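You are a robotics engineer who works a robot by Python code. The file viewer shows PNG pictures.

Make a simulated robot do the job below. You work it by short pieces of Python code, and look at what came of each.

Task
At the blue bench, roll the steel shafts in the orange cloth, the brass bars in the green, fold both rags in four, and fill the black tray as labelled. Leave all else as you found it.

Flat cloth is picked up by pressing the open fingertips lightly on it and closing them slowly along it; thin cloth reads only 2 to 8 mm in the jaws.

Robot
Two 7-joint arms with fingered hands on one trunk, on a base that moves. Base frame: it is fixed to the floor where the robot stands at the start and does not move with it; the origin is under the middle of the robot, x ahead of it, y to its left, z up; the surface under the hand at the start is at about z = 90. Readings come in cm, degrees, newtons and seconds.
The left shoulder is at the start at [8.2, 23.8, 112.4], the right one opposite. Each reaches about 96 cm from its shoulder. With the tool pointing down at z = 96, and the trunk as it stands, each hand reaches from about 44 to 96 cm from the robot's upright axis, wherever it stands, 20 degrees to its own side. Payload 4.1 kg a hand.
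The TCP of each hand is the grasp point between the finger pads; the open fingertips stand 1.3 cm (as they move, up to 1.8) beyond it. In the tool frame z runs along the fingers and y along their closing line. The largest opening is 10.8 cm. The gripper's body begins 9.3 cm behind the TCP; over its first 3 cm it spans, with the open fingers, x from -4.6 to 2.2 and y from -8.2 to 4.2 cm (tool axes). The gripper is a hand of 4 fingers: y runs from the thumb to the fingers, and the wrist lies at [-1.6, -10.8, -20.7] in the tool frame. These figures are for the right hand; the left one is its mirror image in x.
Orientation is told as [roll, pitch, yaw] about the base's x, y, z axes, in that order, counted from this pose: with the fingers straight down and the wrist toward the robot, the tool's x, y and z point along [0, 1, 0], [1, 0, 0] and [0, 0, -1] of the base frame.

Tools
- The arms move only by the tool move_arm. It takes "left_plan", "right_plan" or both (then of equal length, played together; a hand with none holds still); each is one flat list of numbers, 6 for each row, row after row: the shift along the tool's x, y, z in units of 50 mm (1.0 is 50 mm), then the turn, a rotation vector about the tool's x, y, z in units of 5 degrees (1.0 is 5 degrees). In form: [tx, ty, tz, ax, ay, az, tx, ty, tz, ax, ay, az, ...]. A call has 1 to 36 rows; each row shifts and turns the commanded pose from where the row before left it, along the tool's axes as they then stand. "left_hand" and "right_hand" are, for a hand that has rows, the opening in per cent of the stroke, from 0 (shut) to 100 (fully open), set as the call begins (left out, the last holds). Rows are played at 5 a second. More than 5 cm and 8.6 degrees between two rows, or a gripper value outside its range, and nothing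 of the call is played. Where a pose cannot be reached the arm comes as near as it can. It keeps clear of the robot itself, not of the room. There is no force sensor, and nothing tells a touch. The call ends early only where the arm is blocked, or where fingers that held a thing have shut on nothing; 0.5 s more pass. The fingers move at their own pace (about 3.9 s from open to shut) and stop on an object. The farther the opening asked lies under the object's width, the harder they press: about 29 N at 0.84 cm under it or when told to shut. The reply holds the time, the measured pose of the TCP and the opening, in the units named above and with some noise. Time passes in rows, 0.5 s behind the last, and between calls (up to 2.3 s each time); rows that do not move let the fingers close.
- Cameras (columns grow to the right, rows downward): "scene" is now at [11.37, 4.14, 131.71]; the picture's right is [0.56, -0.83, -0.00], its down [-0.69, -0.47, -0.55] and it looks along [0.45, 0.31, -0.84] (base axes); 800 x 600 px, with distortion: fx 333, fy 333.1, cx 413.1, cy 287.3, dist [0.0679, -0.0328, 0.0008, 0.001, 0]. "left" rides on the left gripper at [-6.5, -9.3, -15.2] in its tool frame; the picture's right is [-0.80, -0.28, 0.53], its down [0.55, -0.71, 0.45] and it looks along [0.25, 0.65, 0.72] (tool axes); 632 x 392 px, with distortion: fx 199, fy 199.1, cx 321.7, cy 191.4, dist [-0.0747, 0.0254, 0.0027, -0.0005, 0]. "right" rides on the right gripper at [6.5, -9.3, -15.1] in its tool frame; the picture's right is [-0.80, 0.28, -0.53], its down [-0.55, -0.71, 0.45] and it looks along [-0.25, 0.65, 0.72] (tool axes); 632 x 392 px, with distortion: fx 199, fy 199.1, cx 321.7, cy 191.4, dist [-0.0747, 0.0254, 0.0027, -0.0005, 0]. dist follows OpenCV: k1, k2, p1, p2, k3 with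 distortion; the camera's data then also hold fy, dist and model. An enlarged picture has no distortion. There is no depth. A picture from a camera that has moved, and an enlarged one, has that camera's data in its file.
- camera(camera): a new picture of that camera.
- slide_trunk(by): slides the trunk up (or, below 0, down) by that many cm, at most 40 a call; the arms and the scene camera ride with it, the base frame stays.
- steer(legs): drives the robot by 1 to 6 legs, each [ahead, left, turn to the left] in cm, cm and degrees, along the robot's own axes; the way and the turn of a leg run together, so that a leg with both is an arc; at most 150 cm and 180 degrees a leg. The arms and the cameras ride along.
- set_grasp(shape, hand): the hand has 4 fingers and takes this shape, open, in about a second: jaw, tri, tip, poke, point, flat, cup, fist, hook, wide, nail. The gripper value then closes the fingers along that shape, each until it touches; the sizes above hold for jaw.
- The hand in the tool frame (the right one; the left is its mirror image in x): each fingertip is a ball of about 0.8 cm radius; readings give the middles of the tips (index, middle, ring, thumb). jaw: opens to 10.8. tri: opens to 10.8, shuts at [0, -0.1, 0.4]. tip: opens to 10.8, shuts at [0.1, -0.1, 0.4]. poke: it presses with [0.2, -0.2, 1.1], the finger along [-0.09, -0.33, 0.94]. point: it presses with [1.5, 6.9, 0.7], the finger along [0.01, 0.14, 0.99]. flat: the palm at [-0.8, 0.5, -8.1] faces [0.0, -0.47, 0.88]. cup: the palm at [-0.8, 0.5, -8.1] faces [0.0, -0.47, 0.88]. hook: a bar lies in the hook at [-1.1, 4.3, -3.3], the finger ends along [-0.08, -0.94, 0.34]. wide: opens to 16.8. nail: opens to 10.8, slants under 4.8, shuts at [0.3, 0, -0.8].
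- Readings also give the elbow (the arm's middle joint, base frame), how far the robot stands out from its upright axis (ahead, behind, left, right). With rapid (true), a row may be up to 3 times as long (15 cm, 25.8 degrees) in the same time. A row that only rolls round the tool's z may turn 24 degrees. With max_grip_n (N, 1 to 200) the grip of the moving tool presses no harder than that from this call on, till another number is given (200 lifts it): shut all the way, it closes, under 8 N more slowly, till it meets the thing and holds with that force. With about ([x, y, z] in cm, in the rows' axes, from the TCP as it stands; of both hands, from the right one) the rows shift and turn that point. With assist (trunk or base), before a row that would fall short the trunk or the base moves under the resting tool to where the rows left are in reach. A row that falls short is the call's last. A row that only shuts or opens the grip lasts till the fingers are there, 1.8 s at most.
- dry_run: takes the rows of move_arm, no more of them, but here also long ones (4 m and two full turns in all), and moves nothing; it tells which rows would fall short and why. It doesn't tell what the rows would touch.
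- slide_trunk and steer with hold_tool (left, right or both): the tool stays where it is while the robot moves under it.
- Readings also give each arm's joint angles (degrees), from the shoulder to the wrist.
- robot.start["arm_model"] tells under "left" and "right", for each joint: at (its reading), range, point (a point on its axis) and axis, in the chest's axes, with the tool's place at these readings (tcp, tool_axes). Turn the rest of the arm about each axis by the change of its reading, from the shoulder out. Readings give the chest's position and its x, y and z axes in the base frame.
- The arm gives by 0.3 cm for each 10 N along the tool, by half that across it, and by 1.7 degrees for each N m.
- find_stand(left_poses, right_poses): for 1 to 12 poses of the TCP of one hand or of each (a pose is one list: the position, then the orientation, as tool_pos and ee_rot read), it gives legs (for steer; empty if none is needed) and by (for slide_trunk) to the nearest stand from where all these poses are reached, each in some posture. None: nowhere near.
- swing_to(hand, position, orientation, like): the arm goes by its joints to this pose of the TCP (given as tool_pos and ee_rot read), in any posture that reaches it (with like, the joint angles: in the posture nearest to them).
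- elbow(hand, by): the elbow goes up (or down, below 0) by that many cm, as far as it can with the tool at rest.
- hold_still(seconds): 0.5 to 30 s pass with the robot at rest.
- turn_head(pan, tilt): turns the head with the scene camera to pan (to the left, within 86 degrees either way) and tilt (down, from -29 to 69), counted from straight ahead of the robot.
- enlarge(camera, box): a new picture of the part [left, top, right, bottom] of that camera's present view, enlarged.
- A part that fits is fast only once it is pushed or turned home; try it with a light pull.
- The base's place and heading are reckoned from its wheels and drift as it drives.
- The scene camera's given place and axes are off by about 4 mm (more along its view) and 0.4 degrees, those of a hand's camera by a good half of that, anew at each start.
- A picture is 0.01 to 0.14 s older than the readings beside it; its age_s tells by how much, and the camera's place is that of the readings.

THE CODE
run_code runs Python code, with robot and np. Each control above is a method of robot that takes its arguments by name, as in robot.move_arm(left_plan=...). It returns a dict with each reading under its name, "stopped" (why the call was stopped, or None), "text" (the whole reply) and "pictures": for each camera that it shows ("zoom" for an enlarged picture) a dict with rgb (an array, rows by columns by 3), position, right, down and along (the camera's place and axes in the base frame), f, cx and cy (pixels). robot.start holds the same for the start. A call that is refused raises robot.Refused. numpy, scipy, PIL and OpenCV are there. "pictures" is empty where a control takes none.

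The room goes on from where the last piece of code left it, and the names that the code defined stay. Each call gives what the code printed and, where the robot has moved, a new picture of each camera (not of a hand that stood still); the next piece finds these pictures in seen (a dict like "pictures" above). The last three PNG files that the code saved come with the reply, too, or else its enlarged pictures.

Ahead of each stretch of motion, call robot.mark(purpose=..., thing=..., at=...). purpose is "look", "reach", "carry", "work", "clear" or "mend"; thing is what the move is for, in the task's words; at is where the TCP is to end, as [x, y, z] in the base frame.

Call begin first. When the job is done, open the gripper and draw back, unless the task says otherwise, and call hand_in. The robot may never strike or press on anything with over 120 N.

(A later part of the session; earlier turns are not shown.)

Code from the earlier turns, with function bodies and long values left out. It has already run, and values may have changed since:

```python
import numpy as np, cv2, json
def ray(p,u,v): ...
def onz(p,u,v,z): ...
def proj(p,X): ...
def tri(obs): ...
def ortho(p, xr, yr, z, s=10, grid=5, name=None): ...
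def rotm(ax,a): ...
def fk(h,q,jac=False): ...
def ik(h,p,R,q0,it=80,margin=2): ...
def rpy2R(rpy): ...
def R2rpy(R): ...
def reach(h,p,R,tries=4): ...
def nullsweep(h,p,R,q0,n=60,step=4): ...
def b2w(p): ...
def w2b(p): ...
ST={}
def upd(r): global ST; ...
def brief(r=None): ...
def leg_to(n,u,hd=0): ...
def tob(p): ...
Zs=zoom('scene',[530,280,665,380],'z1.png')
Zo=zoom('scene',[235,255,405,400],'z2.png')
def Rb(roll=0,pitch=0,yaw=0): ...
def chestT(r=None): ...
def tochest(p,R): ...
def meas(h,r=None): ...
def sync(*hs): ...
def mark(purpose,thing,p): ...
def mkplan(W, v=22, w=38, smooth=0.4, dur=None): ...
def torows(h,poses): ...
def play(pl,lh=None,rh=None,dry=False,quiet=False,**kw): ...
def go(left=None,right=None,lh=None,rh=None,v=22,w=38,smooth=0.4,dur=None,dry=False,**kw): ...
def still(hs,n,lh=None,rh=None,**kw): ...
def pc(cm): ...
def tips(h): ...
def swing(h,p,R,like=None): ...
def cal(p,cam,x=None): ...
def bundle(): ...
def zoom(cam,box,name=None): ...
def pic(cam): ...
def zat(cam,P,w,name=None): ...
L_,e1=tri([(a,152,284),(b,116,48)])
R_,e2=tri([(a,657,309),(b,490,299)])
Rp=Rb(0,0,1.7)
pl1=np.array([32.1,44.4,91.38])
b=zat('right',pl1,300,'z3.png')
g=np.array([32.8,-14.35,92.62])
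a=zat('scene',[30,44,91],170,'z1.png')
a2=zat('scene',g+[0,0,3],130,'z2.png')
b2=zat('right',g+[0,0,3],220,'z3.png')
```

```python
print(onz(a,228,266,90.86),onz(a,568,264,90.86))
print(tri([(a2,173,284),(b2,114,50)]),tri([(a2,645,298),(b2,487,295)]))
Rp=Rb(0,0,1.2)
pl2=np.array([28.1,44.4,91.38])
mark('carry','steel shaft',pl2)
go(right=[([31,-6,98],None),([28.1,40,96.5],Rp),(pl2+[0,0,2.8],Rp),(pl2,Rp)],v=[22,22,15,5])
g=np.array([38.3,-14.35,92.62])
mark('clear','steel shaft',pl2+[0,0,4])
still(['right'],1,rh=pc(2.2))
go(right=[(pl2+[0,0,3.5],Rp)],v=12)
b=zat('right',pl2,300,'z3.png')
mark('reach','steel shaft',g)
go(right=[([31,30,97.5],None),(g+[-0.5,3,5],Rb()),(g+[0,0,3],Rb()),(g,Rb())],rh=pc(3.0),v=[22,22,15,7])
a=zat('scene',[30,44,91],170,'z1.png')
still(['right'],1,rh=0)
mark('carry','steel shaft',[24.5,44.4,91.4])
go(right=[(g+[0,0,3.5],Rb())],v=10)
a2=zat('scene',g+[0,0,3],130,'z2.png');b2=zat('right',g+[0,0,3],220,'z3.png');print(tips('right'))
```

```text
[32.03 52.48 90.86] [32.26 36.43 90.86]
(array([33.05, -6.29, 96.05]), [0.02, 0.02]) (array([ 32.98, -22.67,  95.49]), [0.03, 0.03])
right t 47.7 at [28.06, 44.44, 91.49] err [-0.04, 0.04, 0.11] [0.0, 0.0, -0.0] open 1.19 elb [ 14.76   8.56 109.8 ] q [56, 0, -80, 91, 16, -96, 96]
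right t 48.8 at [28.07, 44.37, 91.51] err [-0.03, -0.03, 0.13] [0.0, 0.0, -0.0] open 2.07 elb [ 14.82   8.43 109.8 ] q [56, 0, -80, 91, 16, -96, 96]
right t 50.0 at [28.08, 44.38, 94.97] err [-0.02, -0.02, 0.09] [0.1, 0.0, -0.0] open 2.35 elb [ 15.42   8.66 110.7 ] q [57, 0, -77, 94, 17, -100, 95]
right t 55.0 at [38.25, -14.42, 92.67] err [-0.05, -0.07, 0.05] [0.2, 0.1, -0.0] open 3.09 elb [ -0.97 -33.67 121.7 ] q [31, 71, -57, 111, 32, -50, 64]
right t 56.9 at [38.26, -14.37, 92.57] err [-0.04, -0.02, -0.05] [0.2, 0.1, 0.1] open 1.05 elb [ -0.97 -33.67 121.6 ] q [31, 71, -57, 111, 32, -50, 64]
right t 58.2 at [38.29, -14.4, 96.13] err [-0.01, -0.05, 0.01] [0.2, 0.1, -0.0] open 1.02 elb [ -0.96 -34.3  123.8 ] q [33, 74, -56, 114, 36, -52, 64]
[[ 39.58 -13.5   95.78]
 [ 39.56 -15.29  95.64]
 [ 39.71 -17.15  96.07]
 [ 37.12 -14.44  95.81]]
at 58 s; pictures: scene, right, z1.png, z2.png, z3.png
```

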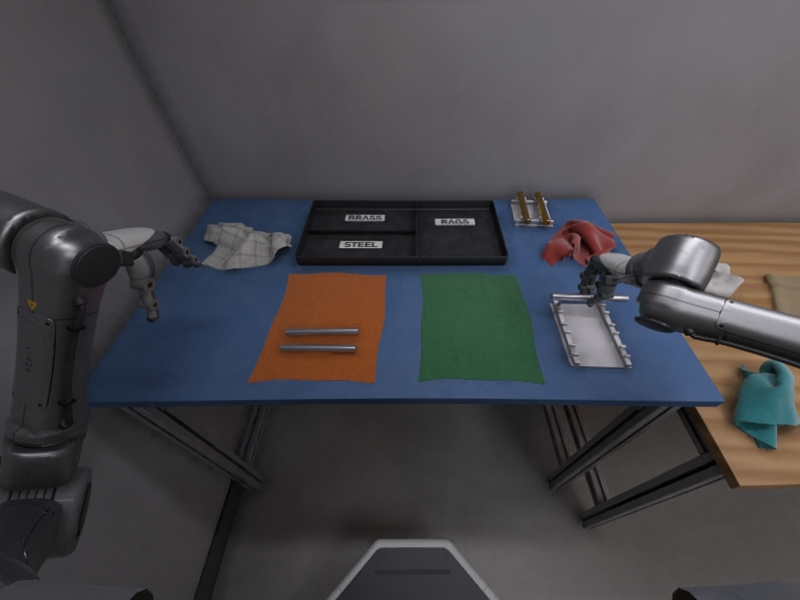

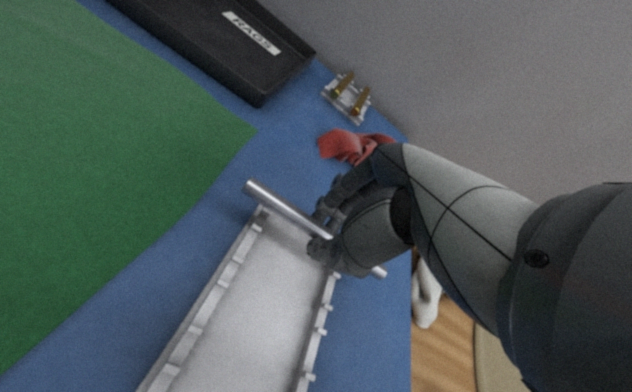

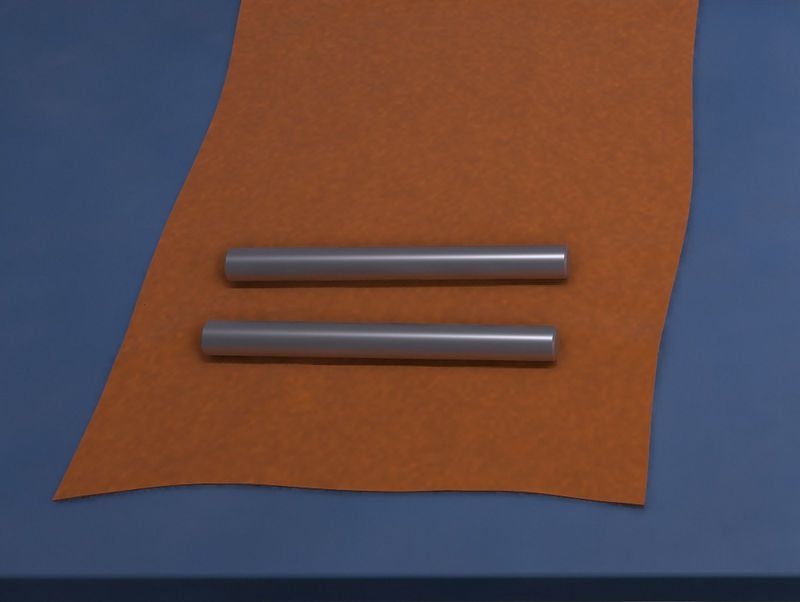

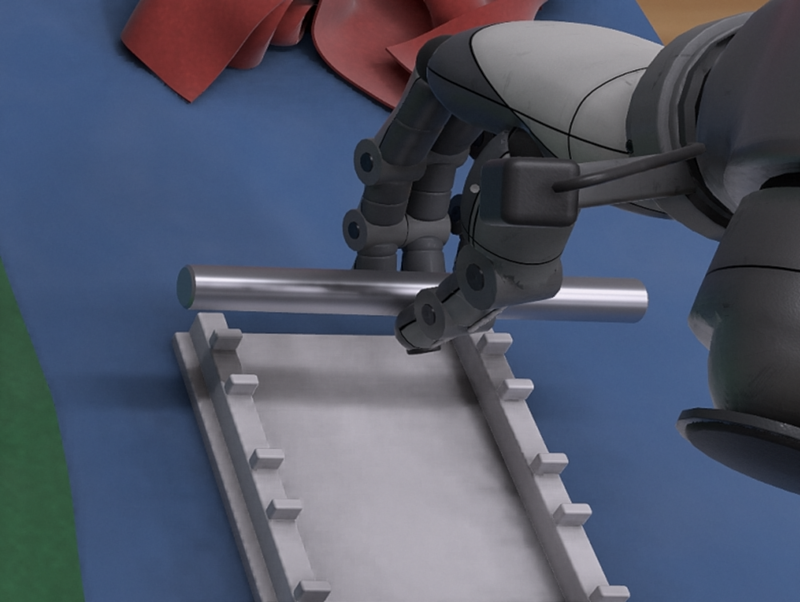

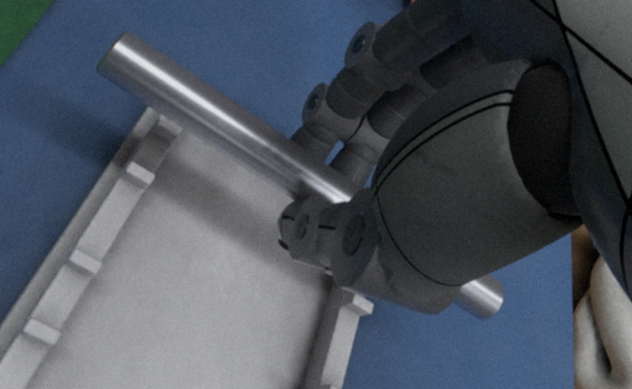

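```python
print(onz(a,228,265,90.86),onz(a,568,262,90.86),onz(a,204,338,90.86),onz(a,556,344,90.86))
Rp=Rb(0,0,1.4)
pl3=np.array([25.9,44.4,91.42])
mark('carry','steel shaft',pl3)
go(right=[([35,-6,98],None),([24.1,40,96.5],Rp),([24.1,44.4,94.2],Rp),([24.1,44.4,91.6],Rp),(pl3,Rp)],v=[22,22,15,6,2.5])
mark('clear','steel shaft',[24,34,97])
still(['right'],1,rh=pc(2.2))
go(right=[(pl3+[0,0,3.5],Rp),([24,34,97],Rb())],v=[12,18])
a=zat('scene',[30,44,91],170,'z1.png');b=zat('right',[28,44,91],330,'z2.png');c=zat('left',[28,44,91],330,'z3.png')
```

```text
[32.01 52.44 90.86] [32.3  36.42 90.86] [28.03 52.49 90.86] [27.83 36.44 90.86]
right t 63.3 at [25.89, 44.51, 91.49] err [-0.01, 0.11, 0.07] [0.0, 0.0, 0.2] open 1.09 elb [ 16.81   8.43 112.6 ] q [61, 2, -87, 95, 22, -96, 105]
right t 65.3 at [25.88, 44.36, 91.37] err [-0.02, -0.04, -0.05] [0.0, 0.0, 0.2] open 2.24 elb [ 16.75   8.24 112.5 ] q [61, 2, -87, 95, 21, -96, 105]
right t 67.3 at [23.97, 34.01, 96.98] err [-0.03, 0.01, -0.02] [0.1, 0.2, 0.2] open 2.21 elb [ 19.22  -1.24 115.2 ] q [62, 17, -86, 119, 25, -105, 110]
at 67 s; pictures: scene, right, z1.png, z2.png, z3.png
```

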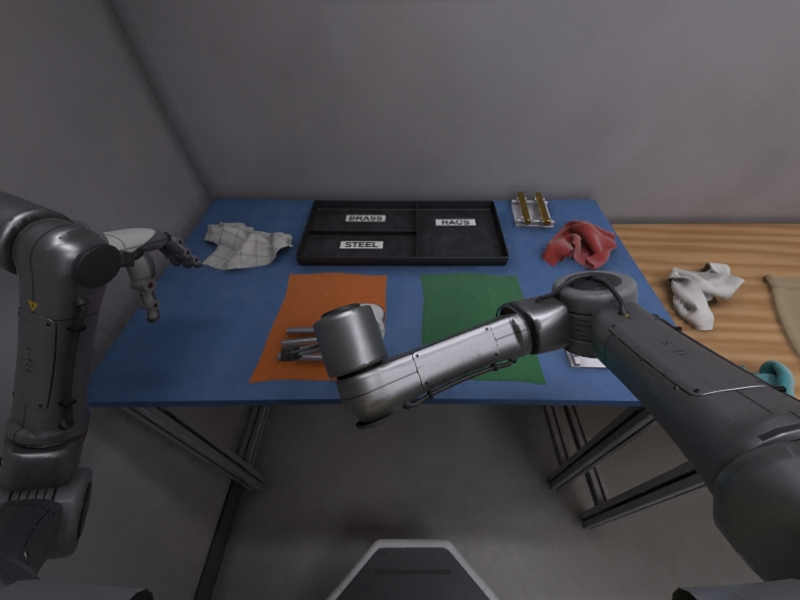

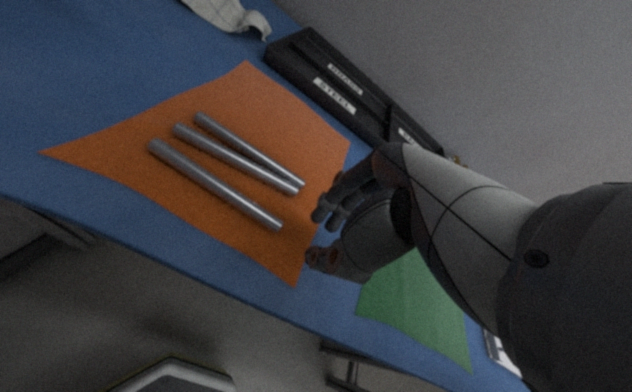

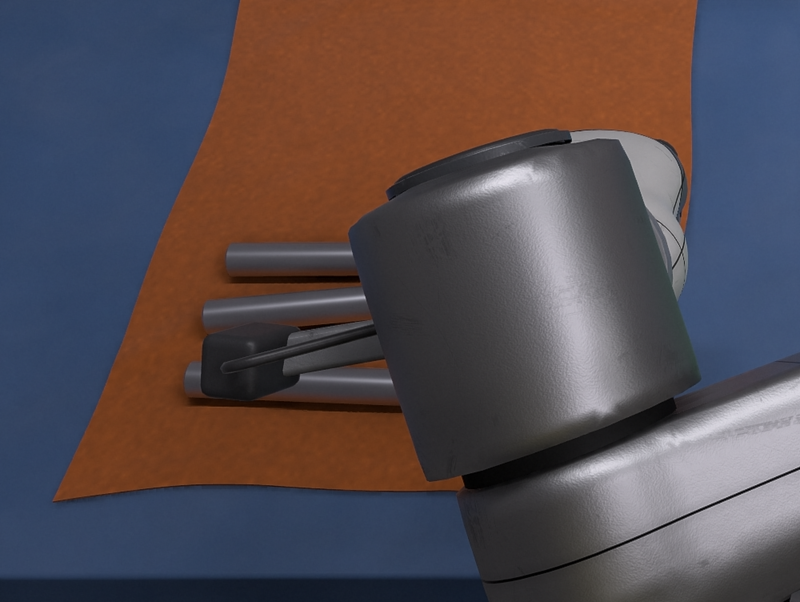

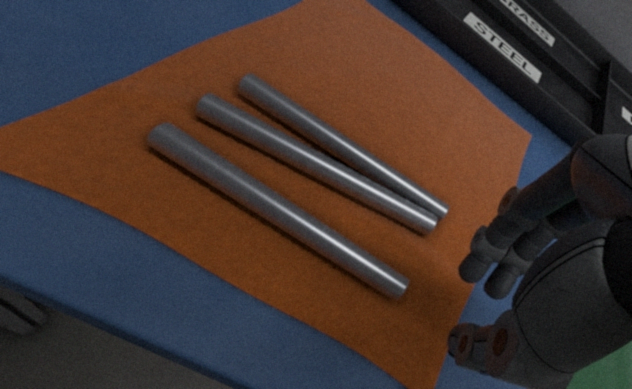

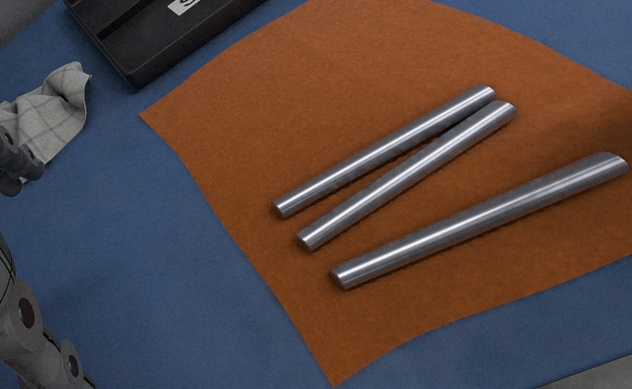

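```python
for pa,pb in[((158,139),(338,280)),((398,287),(617,168)),((204,107),(304,241)),((430,225),(505,110)),((246,87),(279,209)),((441,210),(486,95))]:
    print(tri([(b,*pa),(c,*pb)]),onz(b,*pa,90.86))
Zo_=cal(Zo,'scene')
for uv in[(104,530),(150,523),(200,517),(260,516),(380,522),(480,522),(540,525),(580,530),(626,535),(272,80),(320,81),(460,74),(620,86),(674,86)]: print(uv,onz(Zo_,*uv,90.06))
Rq=Rb(0,-1.7,0)
def both(n,z,R,du=0,uL=55.0,uR=33.9): return ([n,uL-du,z],R),([n,uR+du,z],R)
W=[both(23.5,95,Rq),both(23.5,91,Rq),both(19,93.5,Rq),both(24,96,Rq),both(30,94,Rb(0,15,0)),both(44,91,Rq)]
go(left=[w[0] for w in W],right=[w[1] for w in W],dry=True);
```

```text
(array([25.91, 52.57, 90.46]), [0.1, 0.1]) [25.6  52.37 90.86]
(array([25.01, 37.19, 91.45]), [0.06, 0.06]) [25.37 37.05 90.86]
(array([29.24, 52.57, 90.67]), [0.15, 0.15]) [28.95 52.51 90.86]
(array([30.9 , 37.09, 91.02]), [0.07, 0.07]) [30.96 37.11 90.86]
(array([32.45, 52.31, 90.55]), [0.12, 0.12]) [32.06 52.17 90.86]
(array([32.37, 36.98, 91.35]), [0.02, 0.02]) [32.77 36.9  90.86]
(104, 530) [20.47 57.14 90.06]
(150, 523) [20.85 55.03 90.06]
(200, 517) [21.18 52.69 90.06]
(260, 516) [21.25 49.79 90.06]
(380, 522) [20.98 43.88 90.06]
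(480, 522) [21.02 39.02 90.06]
(540, 525) [20.89 36.08 90.06]
(580, 530) [20.64 34.12 90.06]
(626, 535) [20.4  31.87 90.06]
(272, 80) [50.78 56.66 90.06]
(320, 81) [50.72 53.62 90.06]
(460, 74) [51.41 44.92 90.06]
(620, 86) [50.44 34.72 90.06]
(674, 86) [50.46 31.34 90.06]
15 rows: every row is in reach
left fingertips at the last pose, as now bent (base frame): [[31.5, 66.6, 90.9], [31.0, 68.4, 90.9], [30.4, 70.2, 91.3], [19.3, 64.5, 90.7]]
right fingertips at the last pose, as now bent (base frame): [[33.2, 46.9, 90.6], [33.9, 45.2, 90.6], [34.4, 43.5, 90.9], [30.0, 44.9, 90.6]]
at 67 s; pictures: scene
```

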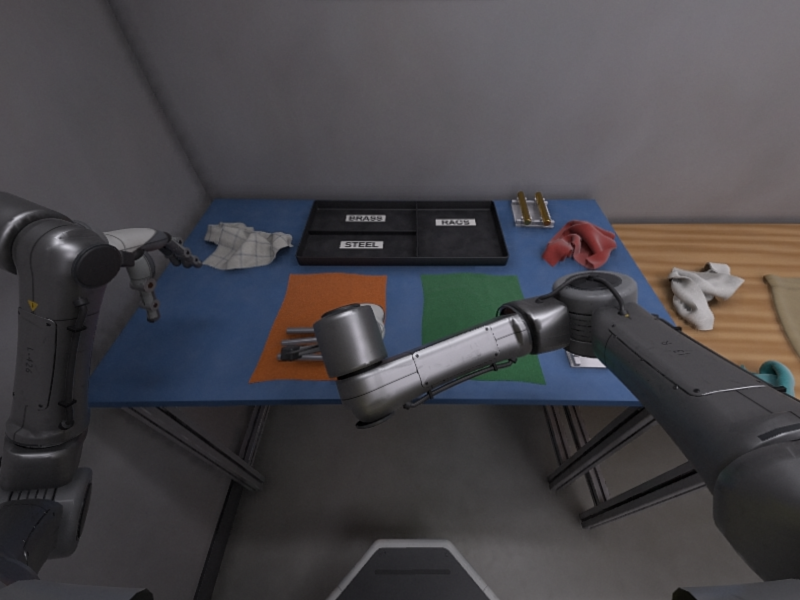

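```python
gL=np.array([23.65,55.0,91.05]);gR=np.array([23.45,33.9,91.05])
mark('reach','orange cloth, near corners',gR)
go(left=[(gL+[0,0,3.5],Rq),(gL,Rq)],right=[(gR+[0,0,3.5],Rq),(gR,Rq)],lh=pc(3.0),rh=pc(3.0),dur=[2.4,0.8])
for h in('left','right'): print(h,ST[h+'_fingertips'],'\n',tips(h))
b=zat('right',gL,200,'z2.png');c=zat('left',gR,200,'z3.png');
```

```text
left t 71.1 at [23.59, 54.98, 91.36] err [-0.06, -0.02, 0.31] [-0.0, 0.0, 0.0] open 2.89 elb [-17.65  64.07  97.3 ] q [-5, 26, -14, 132, 9, -83, 26]
right t 71.1 at [23.32, 33.85, 91.36] err [-0.13, -0.05, 0.31] [-0.2, 0.2, 0.2] open 2.92 elb [ 17.86  -1.23 112.8 ] q [59, 16, -93, 114, 18, -100, 112]
left [[-0.89, 2.28, 0.39], [1.04, 2.17, 0.46], [2.72, 2.26, 0.0], [0.06, -2.33, 0.27]] 
 [[25.89 54.09 91.04]
 [25.78 56.02 90.96]
 [25.85 57.7  91.43]
 [21.27 55.04 91.02]]
right [[0.91, 2.22, 0.43], [-1.03, 2.25, 0.35], [-2.76, 2.29, 0.09], [-0.08, -2.18, 0.27]] 
 [[25.55 34.77 90.99]
 [25.58 32.83 91.07]
 [25.62 31.1  91.34]
 [21.15 33.77 91.03]]
at 71 s; pictures: scene, right, left, z2.png, z3.png
```

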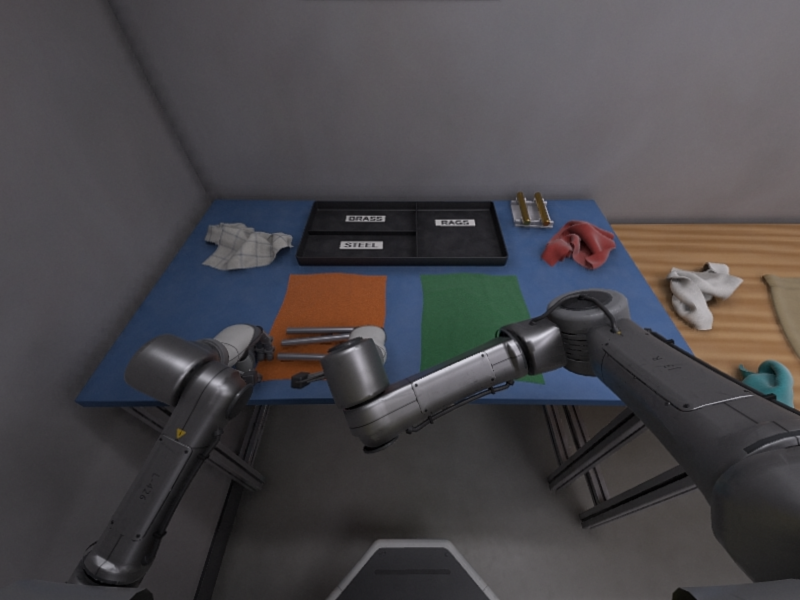

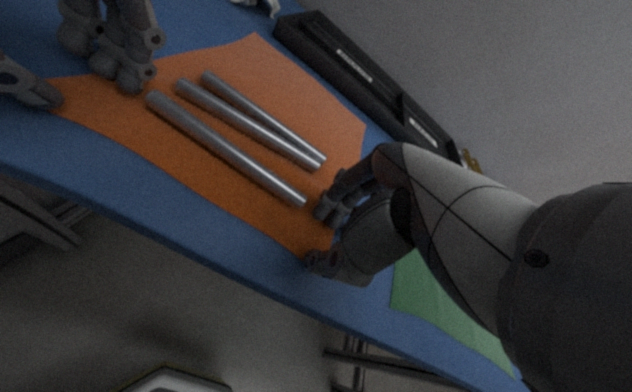

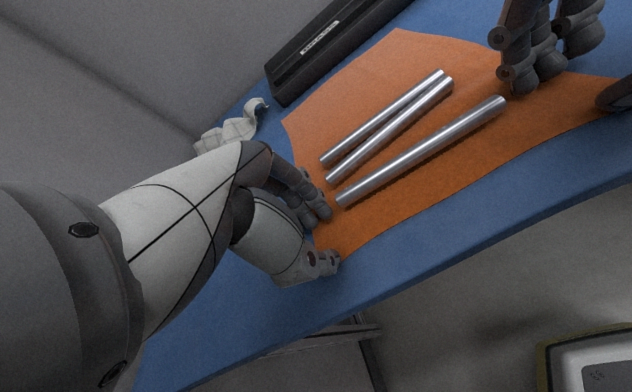

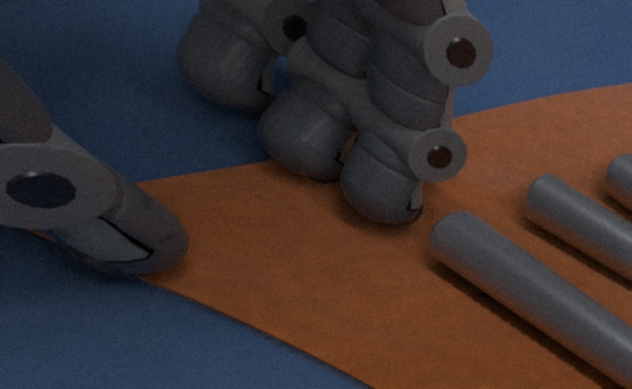

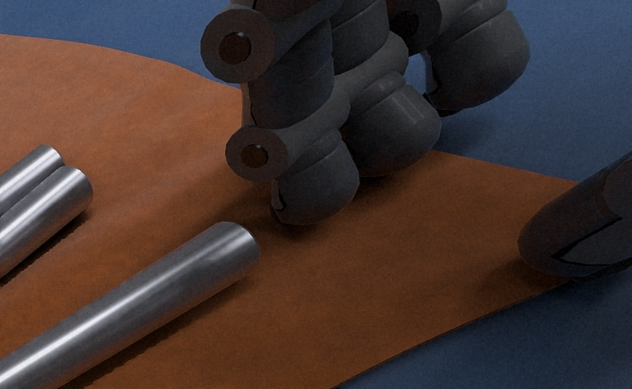

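```python
mark('work','orange cloth, pinch the near edge',gR+[1.4,0,0.15])
go(left=[(gL+[1.4,0,0.15],Rq)],right=[(gR+[1.4,0,0.15],Rq)],lh=0,rh=0,dur=[0.8],smooth=0.2,max_grip_n=29)
for h in('left','right'): print(h,ST[h+'_fingertips'],'\n',tips(h))
b=zat('right',gL,260,'z2.png');c=zat('left',gR,260,'z3.png');
```

```text
left t 72.6 at [24.99, 54.96, 91.38] err [-0.06, -0.04, 0.18] [-0.0, 0.3, 0.0] open 0.44 elb [-16.16  64.13  97.29] q [-3, 26, -14, 130, 10, -83, 26]
right t 72.6 at [24.73, 33.88, 91.38] err [-0.12, -0.02, 0.18] [-0.2, 0.4, 0.2] open 0.61 elb [ 18.11  -1.41 113.2 ] q [59, 16, -92, 113, 19, -99, 110]
left [[-0.89, 0.42, 0.46], [1.06, 0.16, 0.51], [2.68, 0.45, 0.14], [0.24, -2.43, 0.36]] 
 [[25.42 54.07 90.93]
 [25.17 56.02 90.87]
 [25.45 57.64 91.25]
 [22.57 55.2  90.96]]
right [[0.85, 0.39, 0.47], [-0.88, 0.42, 0.5], [-2.7, 0.12, 0.11], [-0.08, -2.18, 0.27]] 
 [[25.13 34.73 90.92]
 [25.17 33.   90.89]
 [24.86 31.18 91.28]
 [22.56 33.79 91.06]]
at 74 s; pictures: scene, right, left, z2.png, z3.png
```

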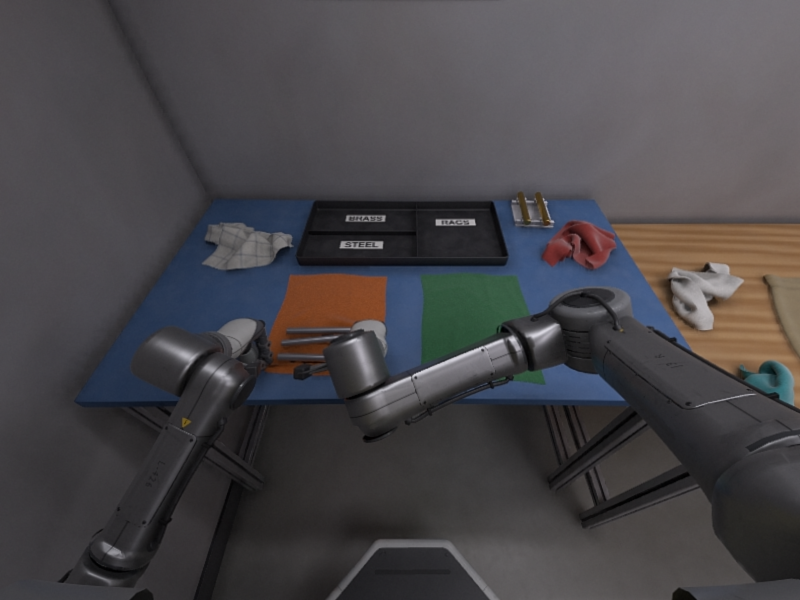

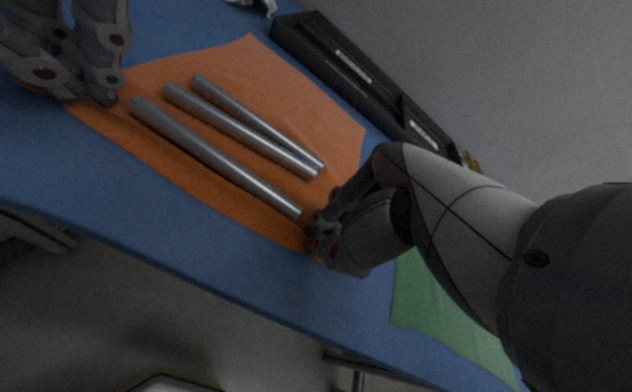

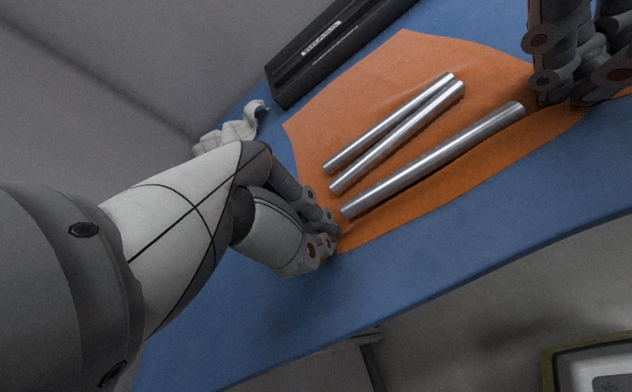

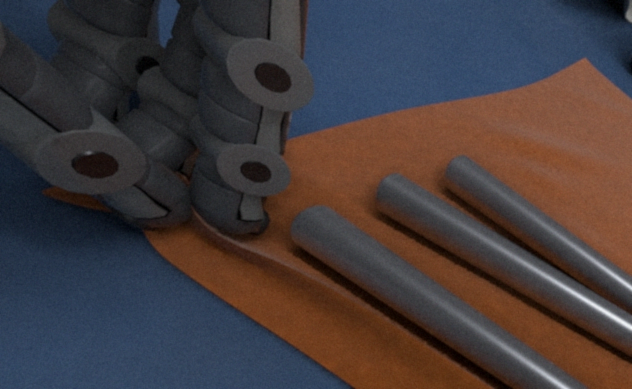

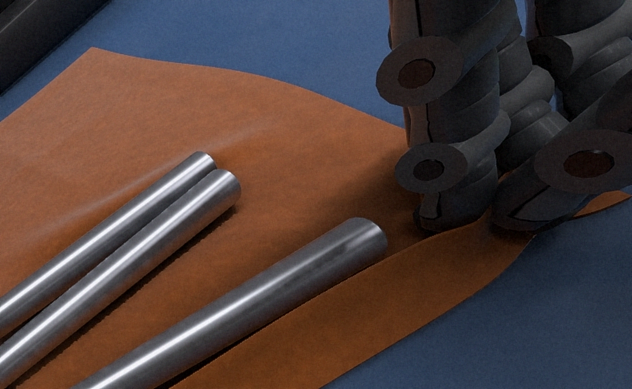

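```python
mark('work','orange cloth, lift the near edge',[23.2,33.9,93.6])
go(left=[([24.6,55,92.6],Rq),([23.4,55,93.6],Rq)],right=[([24.4,33.9,92.6],Rq),([23.2,33.9,93.6],Rq)],v=4)
for h in('left','right'): print(h,ST[h+'_fingertips'],'\n',tips(h))
b=zat('right',[24,53,92],260,'z2.png');c=zat('left',[24,36,92],260,'z3.png');
```

```text
left t 76.0 at [23.47, 55.0, 93.62] err [0.07, -0.0, 0.02] [-0.1, -0.0, 0.1] open 0.0 elb [-16.65  64.6   97.4 ] q [-4, 27, -13, 136, 11, -87, 26]
right t 76.0 at [23.28, 33.86, 93.6] err [0.08, -0.04, 0.0] [-0.2, 0.1, 0.1] open 0.0 elb [ 18.42  -1.09 113.7 ] q [60, 16, -91, 117, 20, -103, 112]
left [[-0.91, 0.08, 0.38], [0.85, 0.02, 0.41], [2.57, -0.03, 0.04], [-0.13, -0.85, 0.18]] 
 [[23.57 54.09 93.24]
 [23.5  55.85 93.21]
 [23.44 57.57 93.57]
 [22.63 54.86 93.42]]
right [[0.91, 0.09, 0.4], [-1.09, -0.13, 0.42], [-2.7, 0.12, 0.11], [0.09, -0.97, 0.26]] 
 [[23.38 34.77 93.2 ]
 [23.16 32.77 93.18]
 [23.41 31.16 93.5 ]
 [22.32 33.94 93.31]]
at 77 s; pictures: scene, right, left, z2.png, z3.png
```

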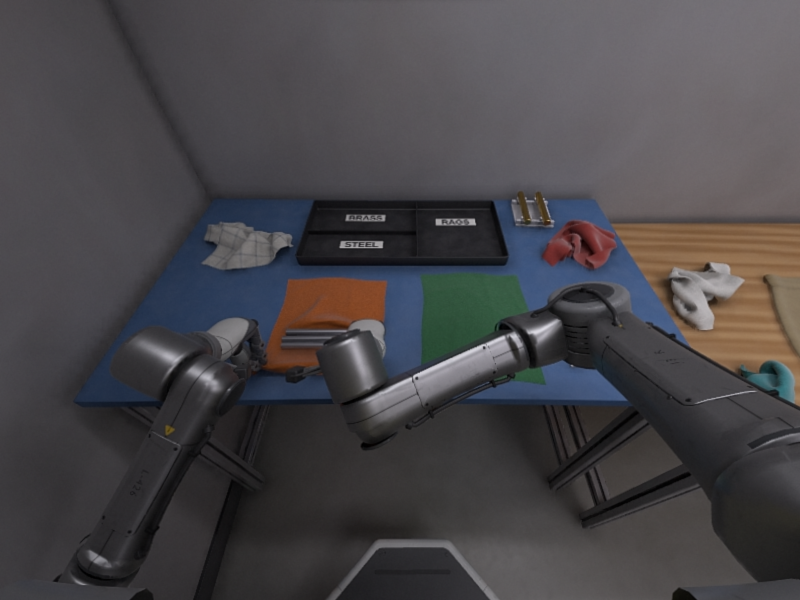

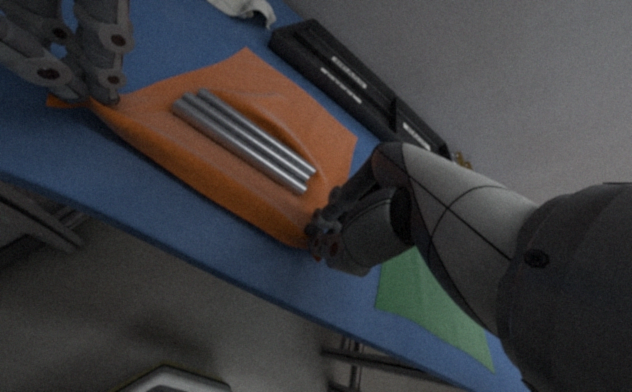

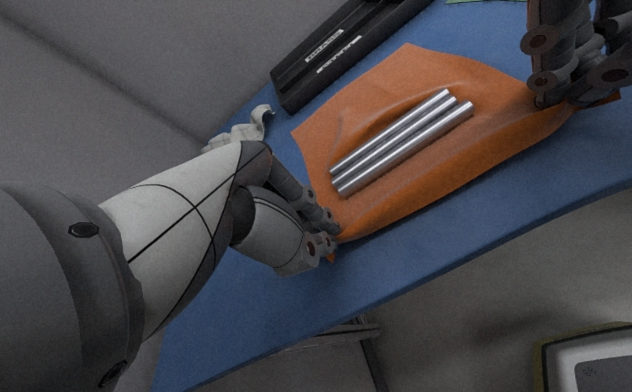

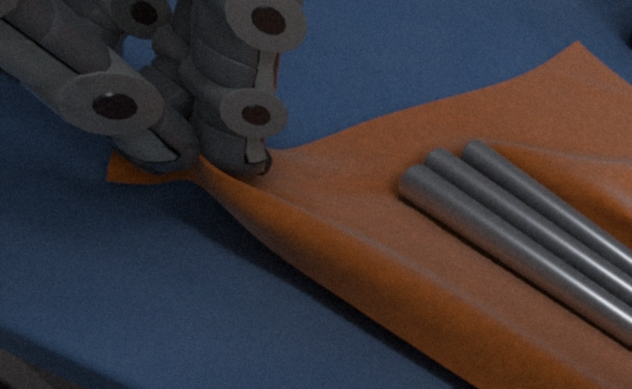

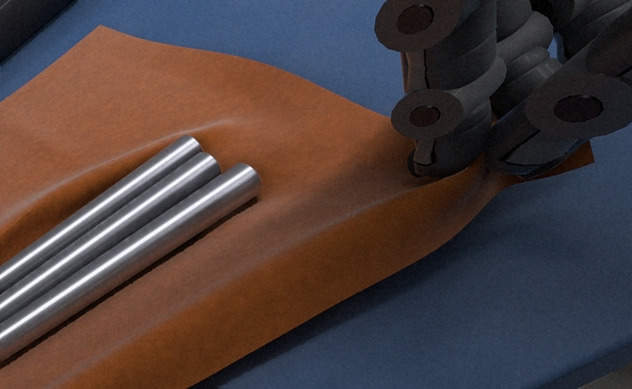

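```python
b=zoom('right',[130,20,380,260],'z1.png');c=zoom('left',[280,30,560,260],'z2.png');a=zat('scene',[33,44,91],180,'z3.png')
```

```text
at 81 s; pictures: z1.png, z2.png, z3.png
```

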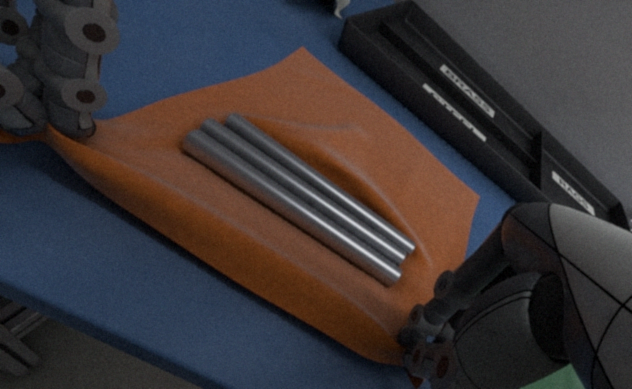

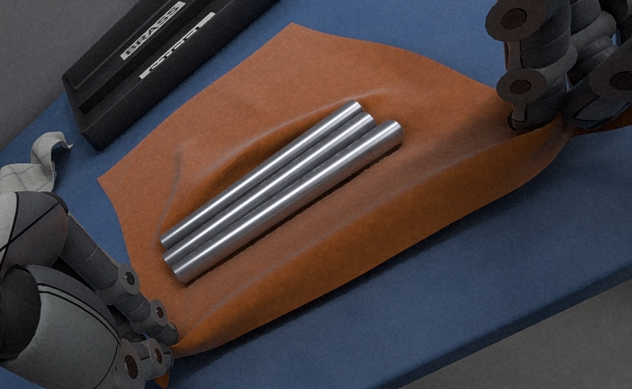

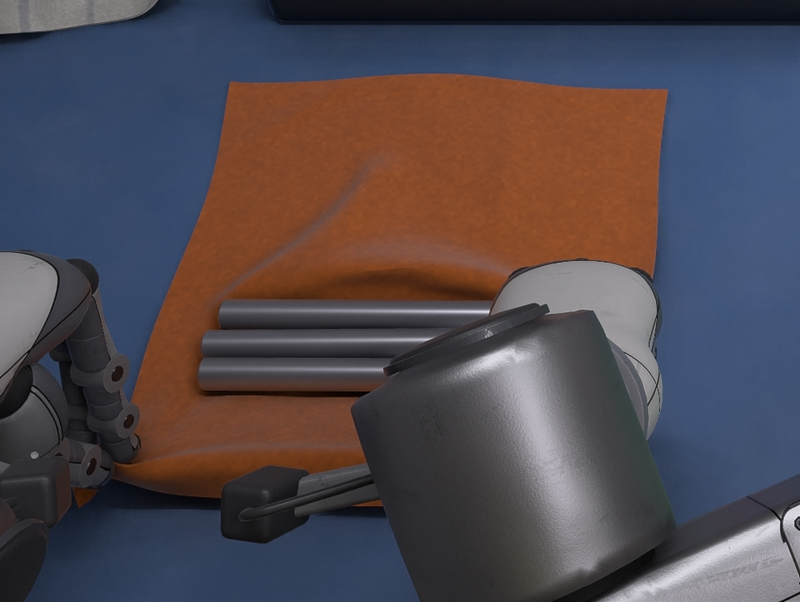

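```python
for nm,ob in[('rearL',[(a,201,375),(b,189,144),(c,178,273)]),('midL',[(a,204,344),(b,208,128),(c,169,257)]),('frontL',[(a,221,314),(b,232,122),(c,165,242)]),('rearR',[(b,393,276),(c,396,133)]),('frontR',[(b,409,248),(c,356,107)]),('FL',[(a,230,82),(b,303,47),(c,98,178)]),('FR',[(a,668,90),(b,479,196),(c,292,23)])]:
    print(nm,*tri(ob))
print(onz(a,201,375,91),onz(a,221,314,91),onz(a,230,82,90.1),onz(a,668,90,90.1),onz(a,430,73,90.1))
```

```text
rearL [28.65 52.53 90.8 ] [0.09, 0.31, 0.24]
midL [30.08 52.53 91.36] [0.13, 0.21, 0.16]
frontL [32.1  52.36 91.04] [0.08, 0.12, 0.09]
rearR [28.13 37.08 91.4 ] [0.02, 0.02]
frontR [31.53 36.95 91.6 ] [0.08, 0.08]
FL [48.63 56.41 90.31] [0.01, 0.08, 0.08]
FR [48.57 31.31 90.02] [0.1, 0.1, 0.08]
[28.61 52.52 91.  ] [32.15 52.47 91.  ] [48.82 56.53 90.1 ] [48.41 31.22 90.1 ] [49.64 45.11 90.1 ]
at 81 s; pictures: none, as the robot has not moved
```

```python
def two(n,z,R,uL=55.0,uR=33.9,dn=0.2): return ([n+dn,uL,z],R),([n,uR,z],R)
def go2(W,**k): return go(left=[w[0] for w in W],right=[w[1] for w in W],**k)
mark('work','orange cloth, fold the flap over the shafts',[33.5,33.9,93.0])
go2([two(25.3,95.7,Rb(0,2,0)),two(28.5,96.3,Rb(0,8,0)),two(31.5,95.0,Rb(0,14,0)),two(33.5,93.0,Rb(0,18,0))],v=6)
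b=zoom('right',[130,40,380,280],'z1.png');c=zoom('left',[280,50,560,280],'z2.png');a=zat('scene',[33,44,91],180,'z3.png')
```

```text
left t 85.1 at [33.59, 54.9, 93.1] err [-0.11, -0.1, 0.1] [-0.1, -0.1, 0.1] open 0.0 elb [ -0.25  64.04 101.1 ] q [20, 27, -13, 111, 27, -103, 27]
right t 85.1 at [33.45, 33.8, 93.01] err [-0.05, -0.1, 0.01] [-0.1, -0.1, 0.1] open 0.0 elb [ 20.23  -1.03 117.2 ] q [65, 17, -77, 96, 46, -87, 91]
at 85 s; pictures: scene, right, left, z1.png, z2.png, z3.png
```

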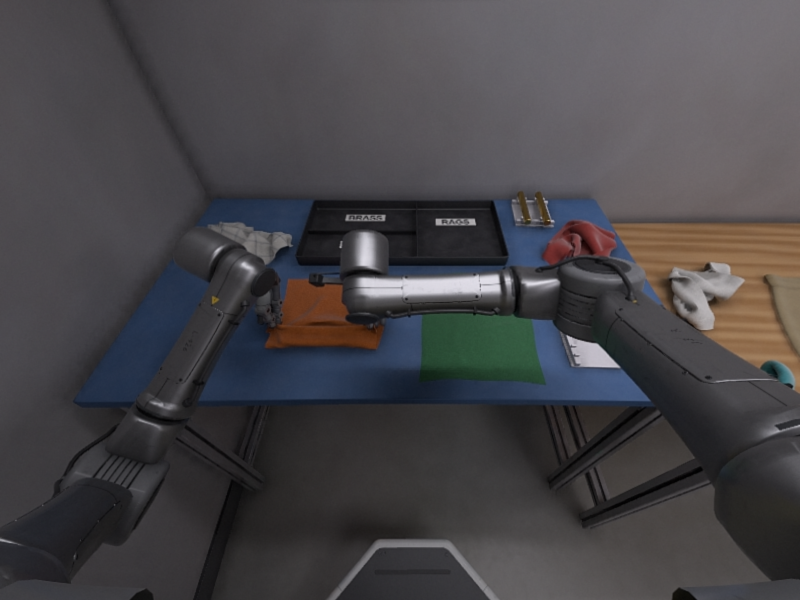

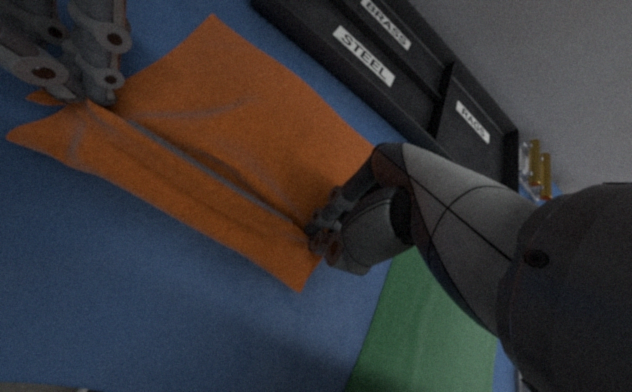

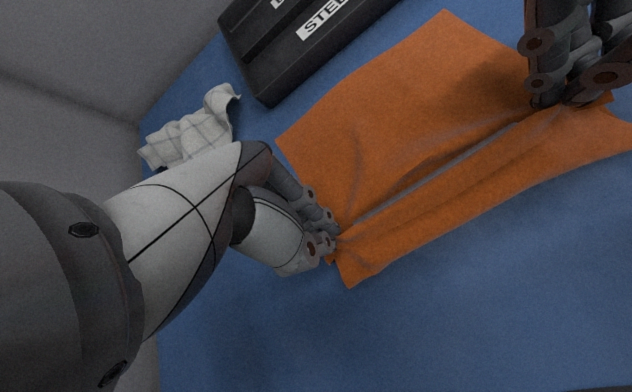

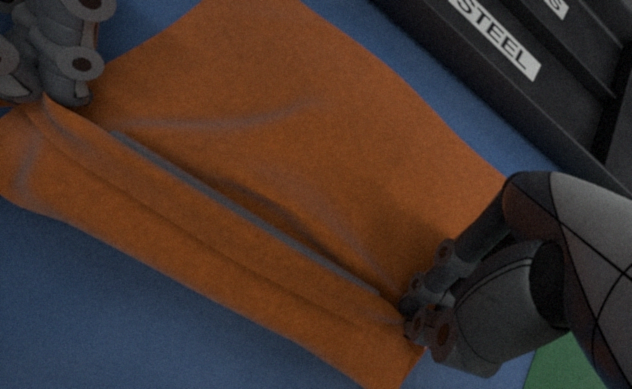

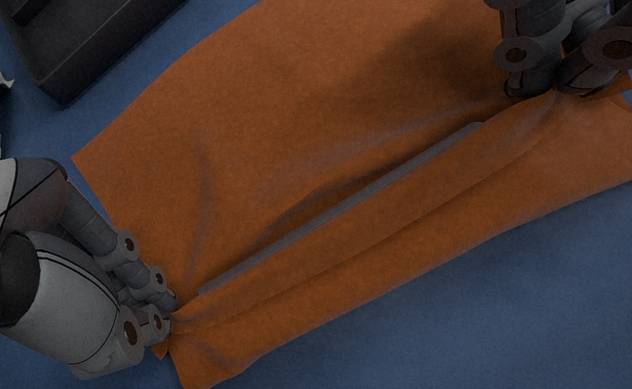

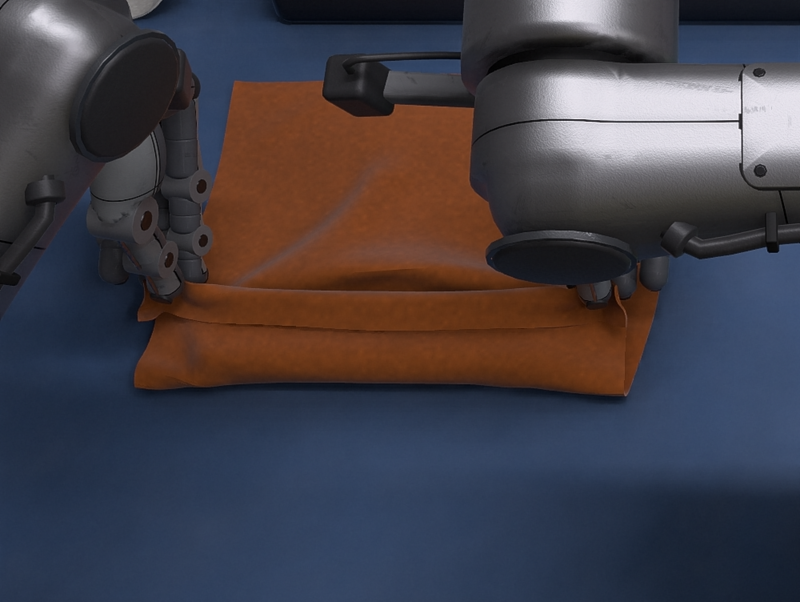

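```python
mark('work','orange cloth, fold the flap over the shafts',[36.6,33.9,92.4])
go2([two(35.3,92.3,Rb(0,12,0))],v=4)
b=zoom('right',[130,40,380,280],'z1.png')
mark('clear','orange cloth, let the flap go',[36.6,33.9,92.4])
go2([two(36.6,92.4,Rb(0,3,0))],dur=[0.9],lh=pc(2.6),rh=pc(2.6))
b=zoom('right',[40,20,380,300],'z1.png');c=zoom('left',[280,40,632,300],'z2.png');a=zat('scene',[33,44,91],180,'z3.png')
```

```text
left t 86.6 at [35.39, 54.95, 92.45] err [-0.11, -0.05, 0.15] [0.0, -0.2, 0.2] open 0.0 elb [ -1.23  63.93 100.6 ] q [19, 27, -14, 110, 23, -96, 26]
right t 86.6 at [35.24, 33.83, 92.32] err [-0.06, -0.07, 0.02] [-0.2, 0.2, 0.0] open 0.0 elb [ 20.04  -0.97 116.8 ] q [64, 17, -79, 95, 40, -85, 93]
left t 88.4 at [36.7, 54.95, 92.55] err [-0.1, -0.05, 0.15] [-0.2, -0.0, 0.2] open 2.75 elb [-3.35 63.86 99.7 ] q [16, 27, -14, 112, 18, -87, 26]
right t 88.4 at [36.55, 33.8, 92.44] err [-0.05, -0.1, 0.04] [-0.1, 0.1, 0.1] open 2.69 elb [ 19.72  -1.29 116.2 ] q [63, 17, -83, 96, 29, -85, 96]
at 88 s; pictures: scene, right, left, z1.png, z2.png, z3.png
```

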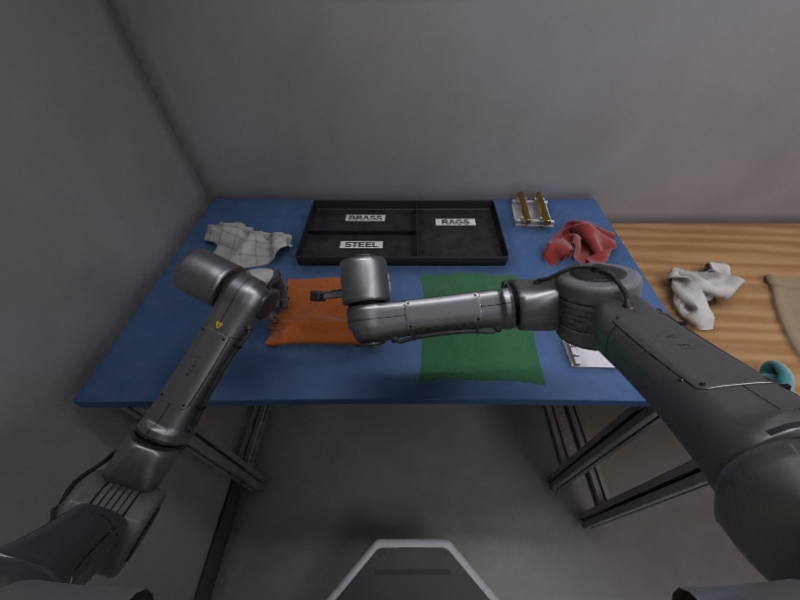

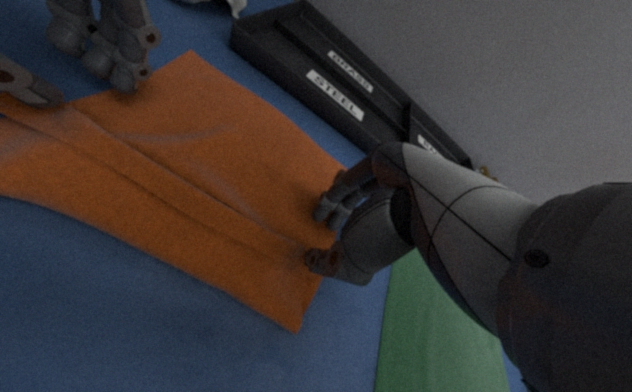

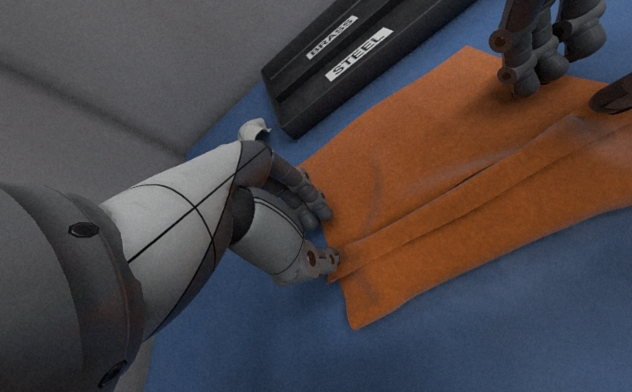

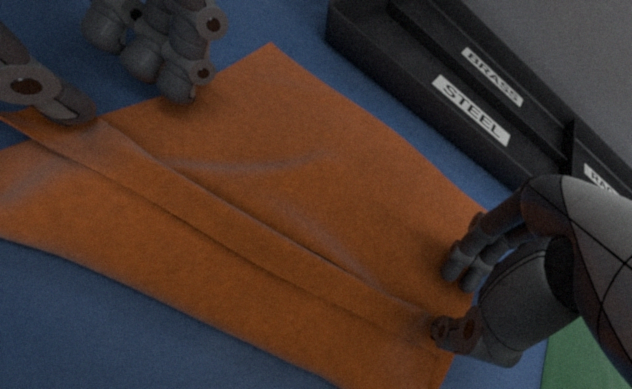

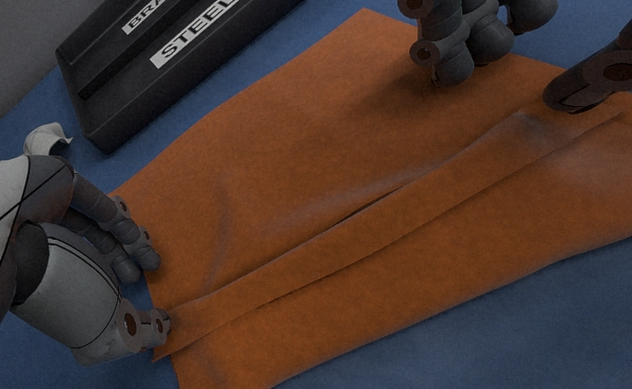

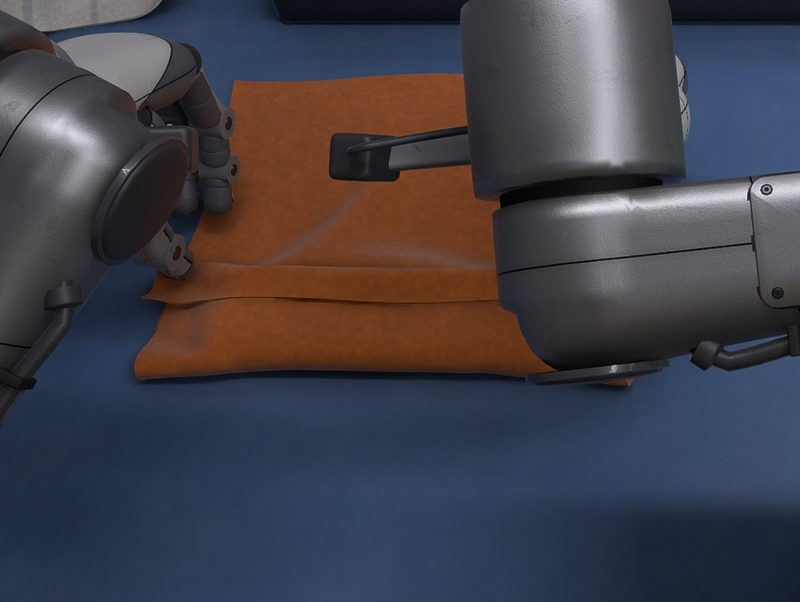

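```python
mark('clear','orange cloth',[38,22,98])
go(left=[([37.2,55,96],None),([27,47,99.5],Rb(0,-10,0))],right=[([37,33.9,96],None),([39,22,97],Rb(0,0,0))],v=[12,18])
upd(robot.set_grasp(shape='flat',hand='left'));brief()
print(ST['left_fingertips']);print(tips('left'))
b=zoom('right',[0,0,420,330],'z1.png');a=zat('scene',[28,44,93],260,'z3.png')
```

```text
left t 91.0 at [26.91, 46.89, 99.68] err [-0.09, -0.11, 0.18] [0.1, 0.0, 0.1] open 2.75 elb [-10.36  60.93  96.6 ] q [6, 22, -24, 138, -2, -92, 33]
right t 91.0 at [38.96, 21.96, 97.07] err [-0.04, -0.04, 0.07] [-0.0, 0.2, 0.1] open 2.69 elb [ 18.8  -12.53 119.6 ] q [62, 35, -80, 110, 29, -83, 93]
t 91.9 stopped None | robot n,u,hd [-23.74  23.94] 0.5 out [69.0, 29.0, 44.0, 43.0] chest z 132.11
  left nuz [26.93, 46.89, 99.69] rpy [  0.1 -10.    0.1] open 10.37 flat q [5.6, 21.8, -24.0, 138.2, -1.9, -92.4, 32.7] elb [-10.36  60.93  96.6 ]
  right nuz [38.95, 21.97, 97.07] rpy [0.  0.2 0.1] open 2.69 jaw q [62.1, 34.9, -79.6, 110.1, 28.7, -83.1, 93.0] elb [ 18.8  -12.53 119.6 ]
[[-1.1, 9.98, -2.1], [1.15, 11.16, -1.79], [3.39, 10.02, -1.97], [-1.41, 5.11, -2.73]]
[[ 36.39  45.81 103.49]
 [ 37.6   48.06 103.39]
 [ 36.45  50.3  103.38]
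 [ 31.49  45.49 103.26]]
at 92 s; pictures: scene, right, left, z1.png, z3.png
```

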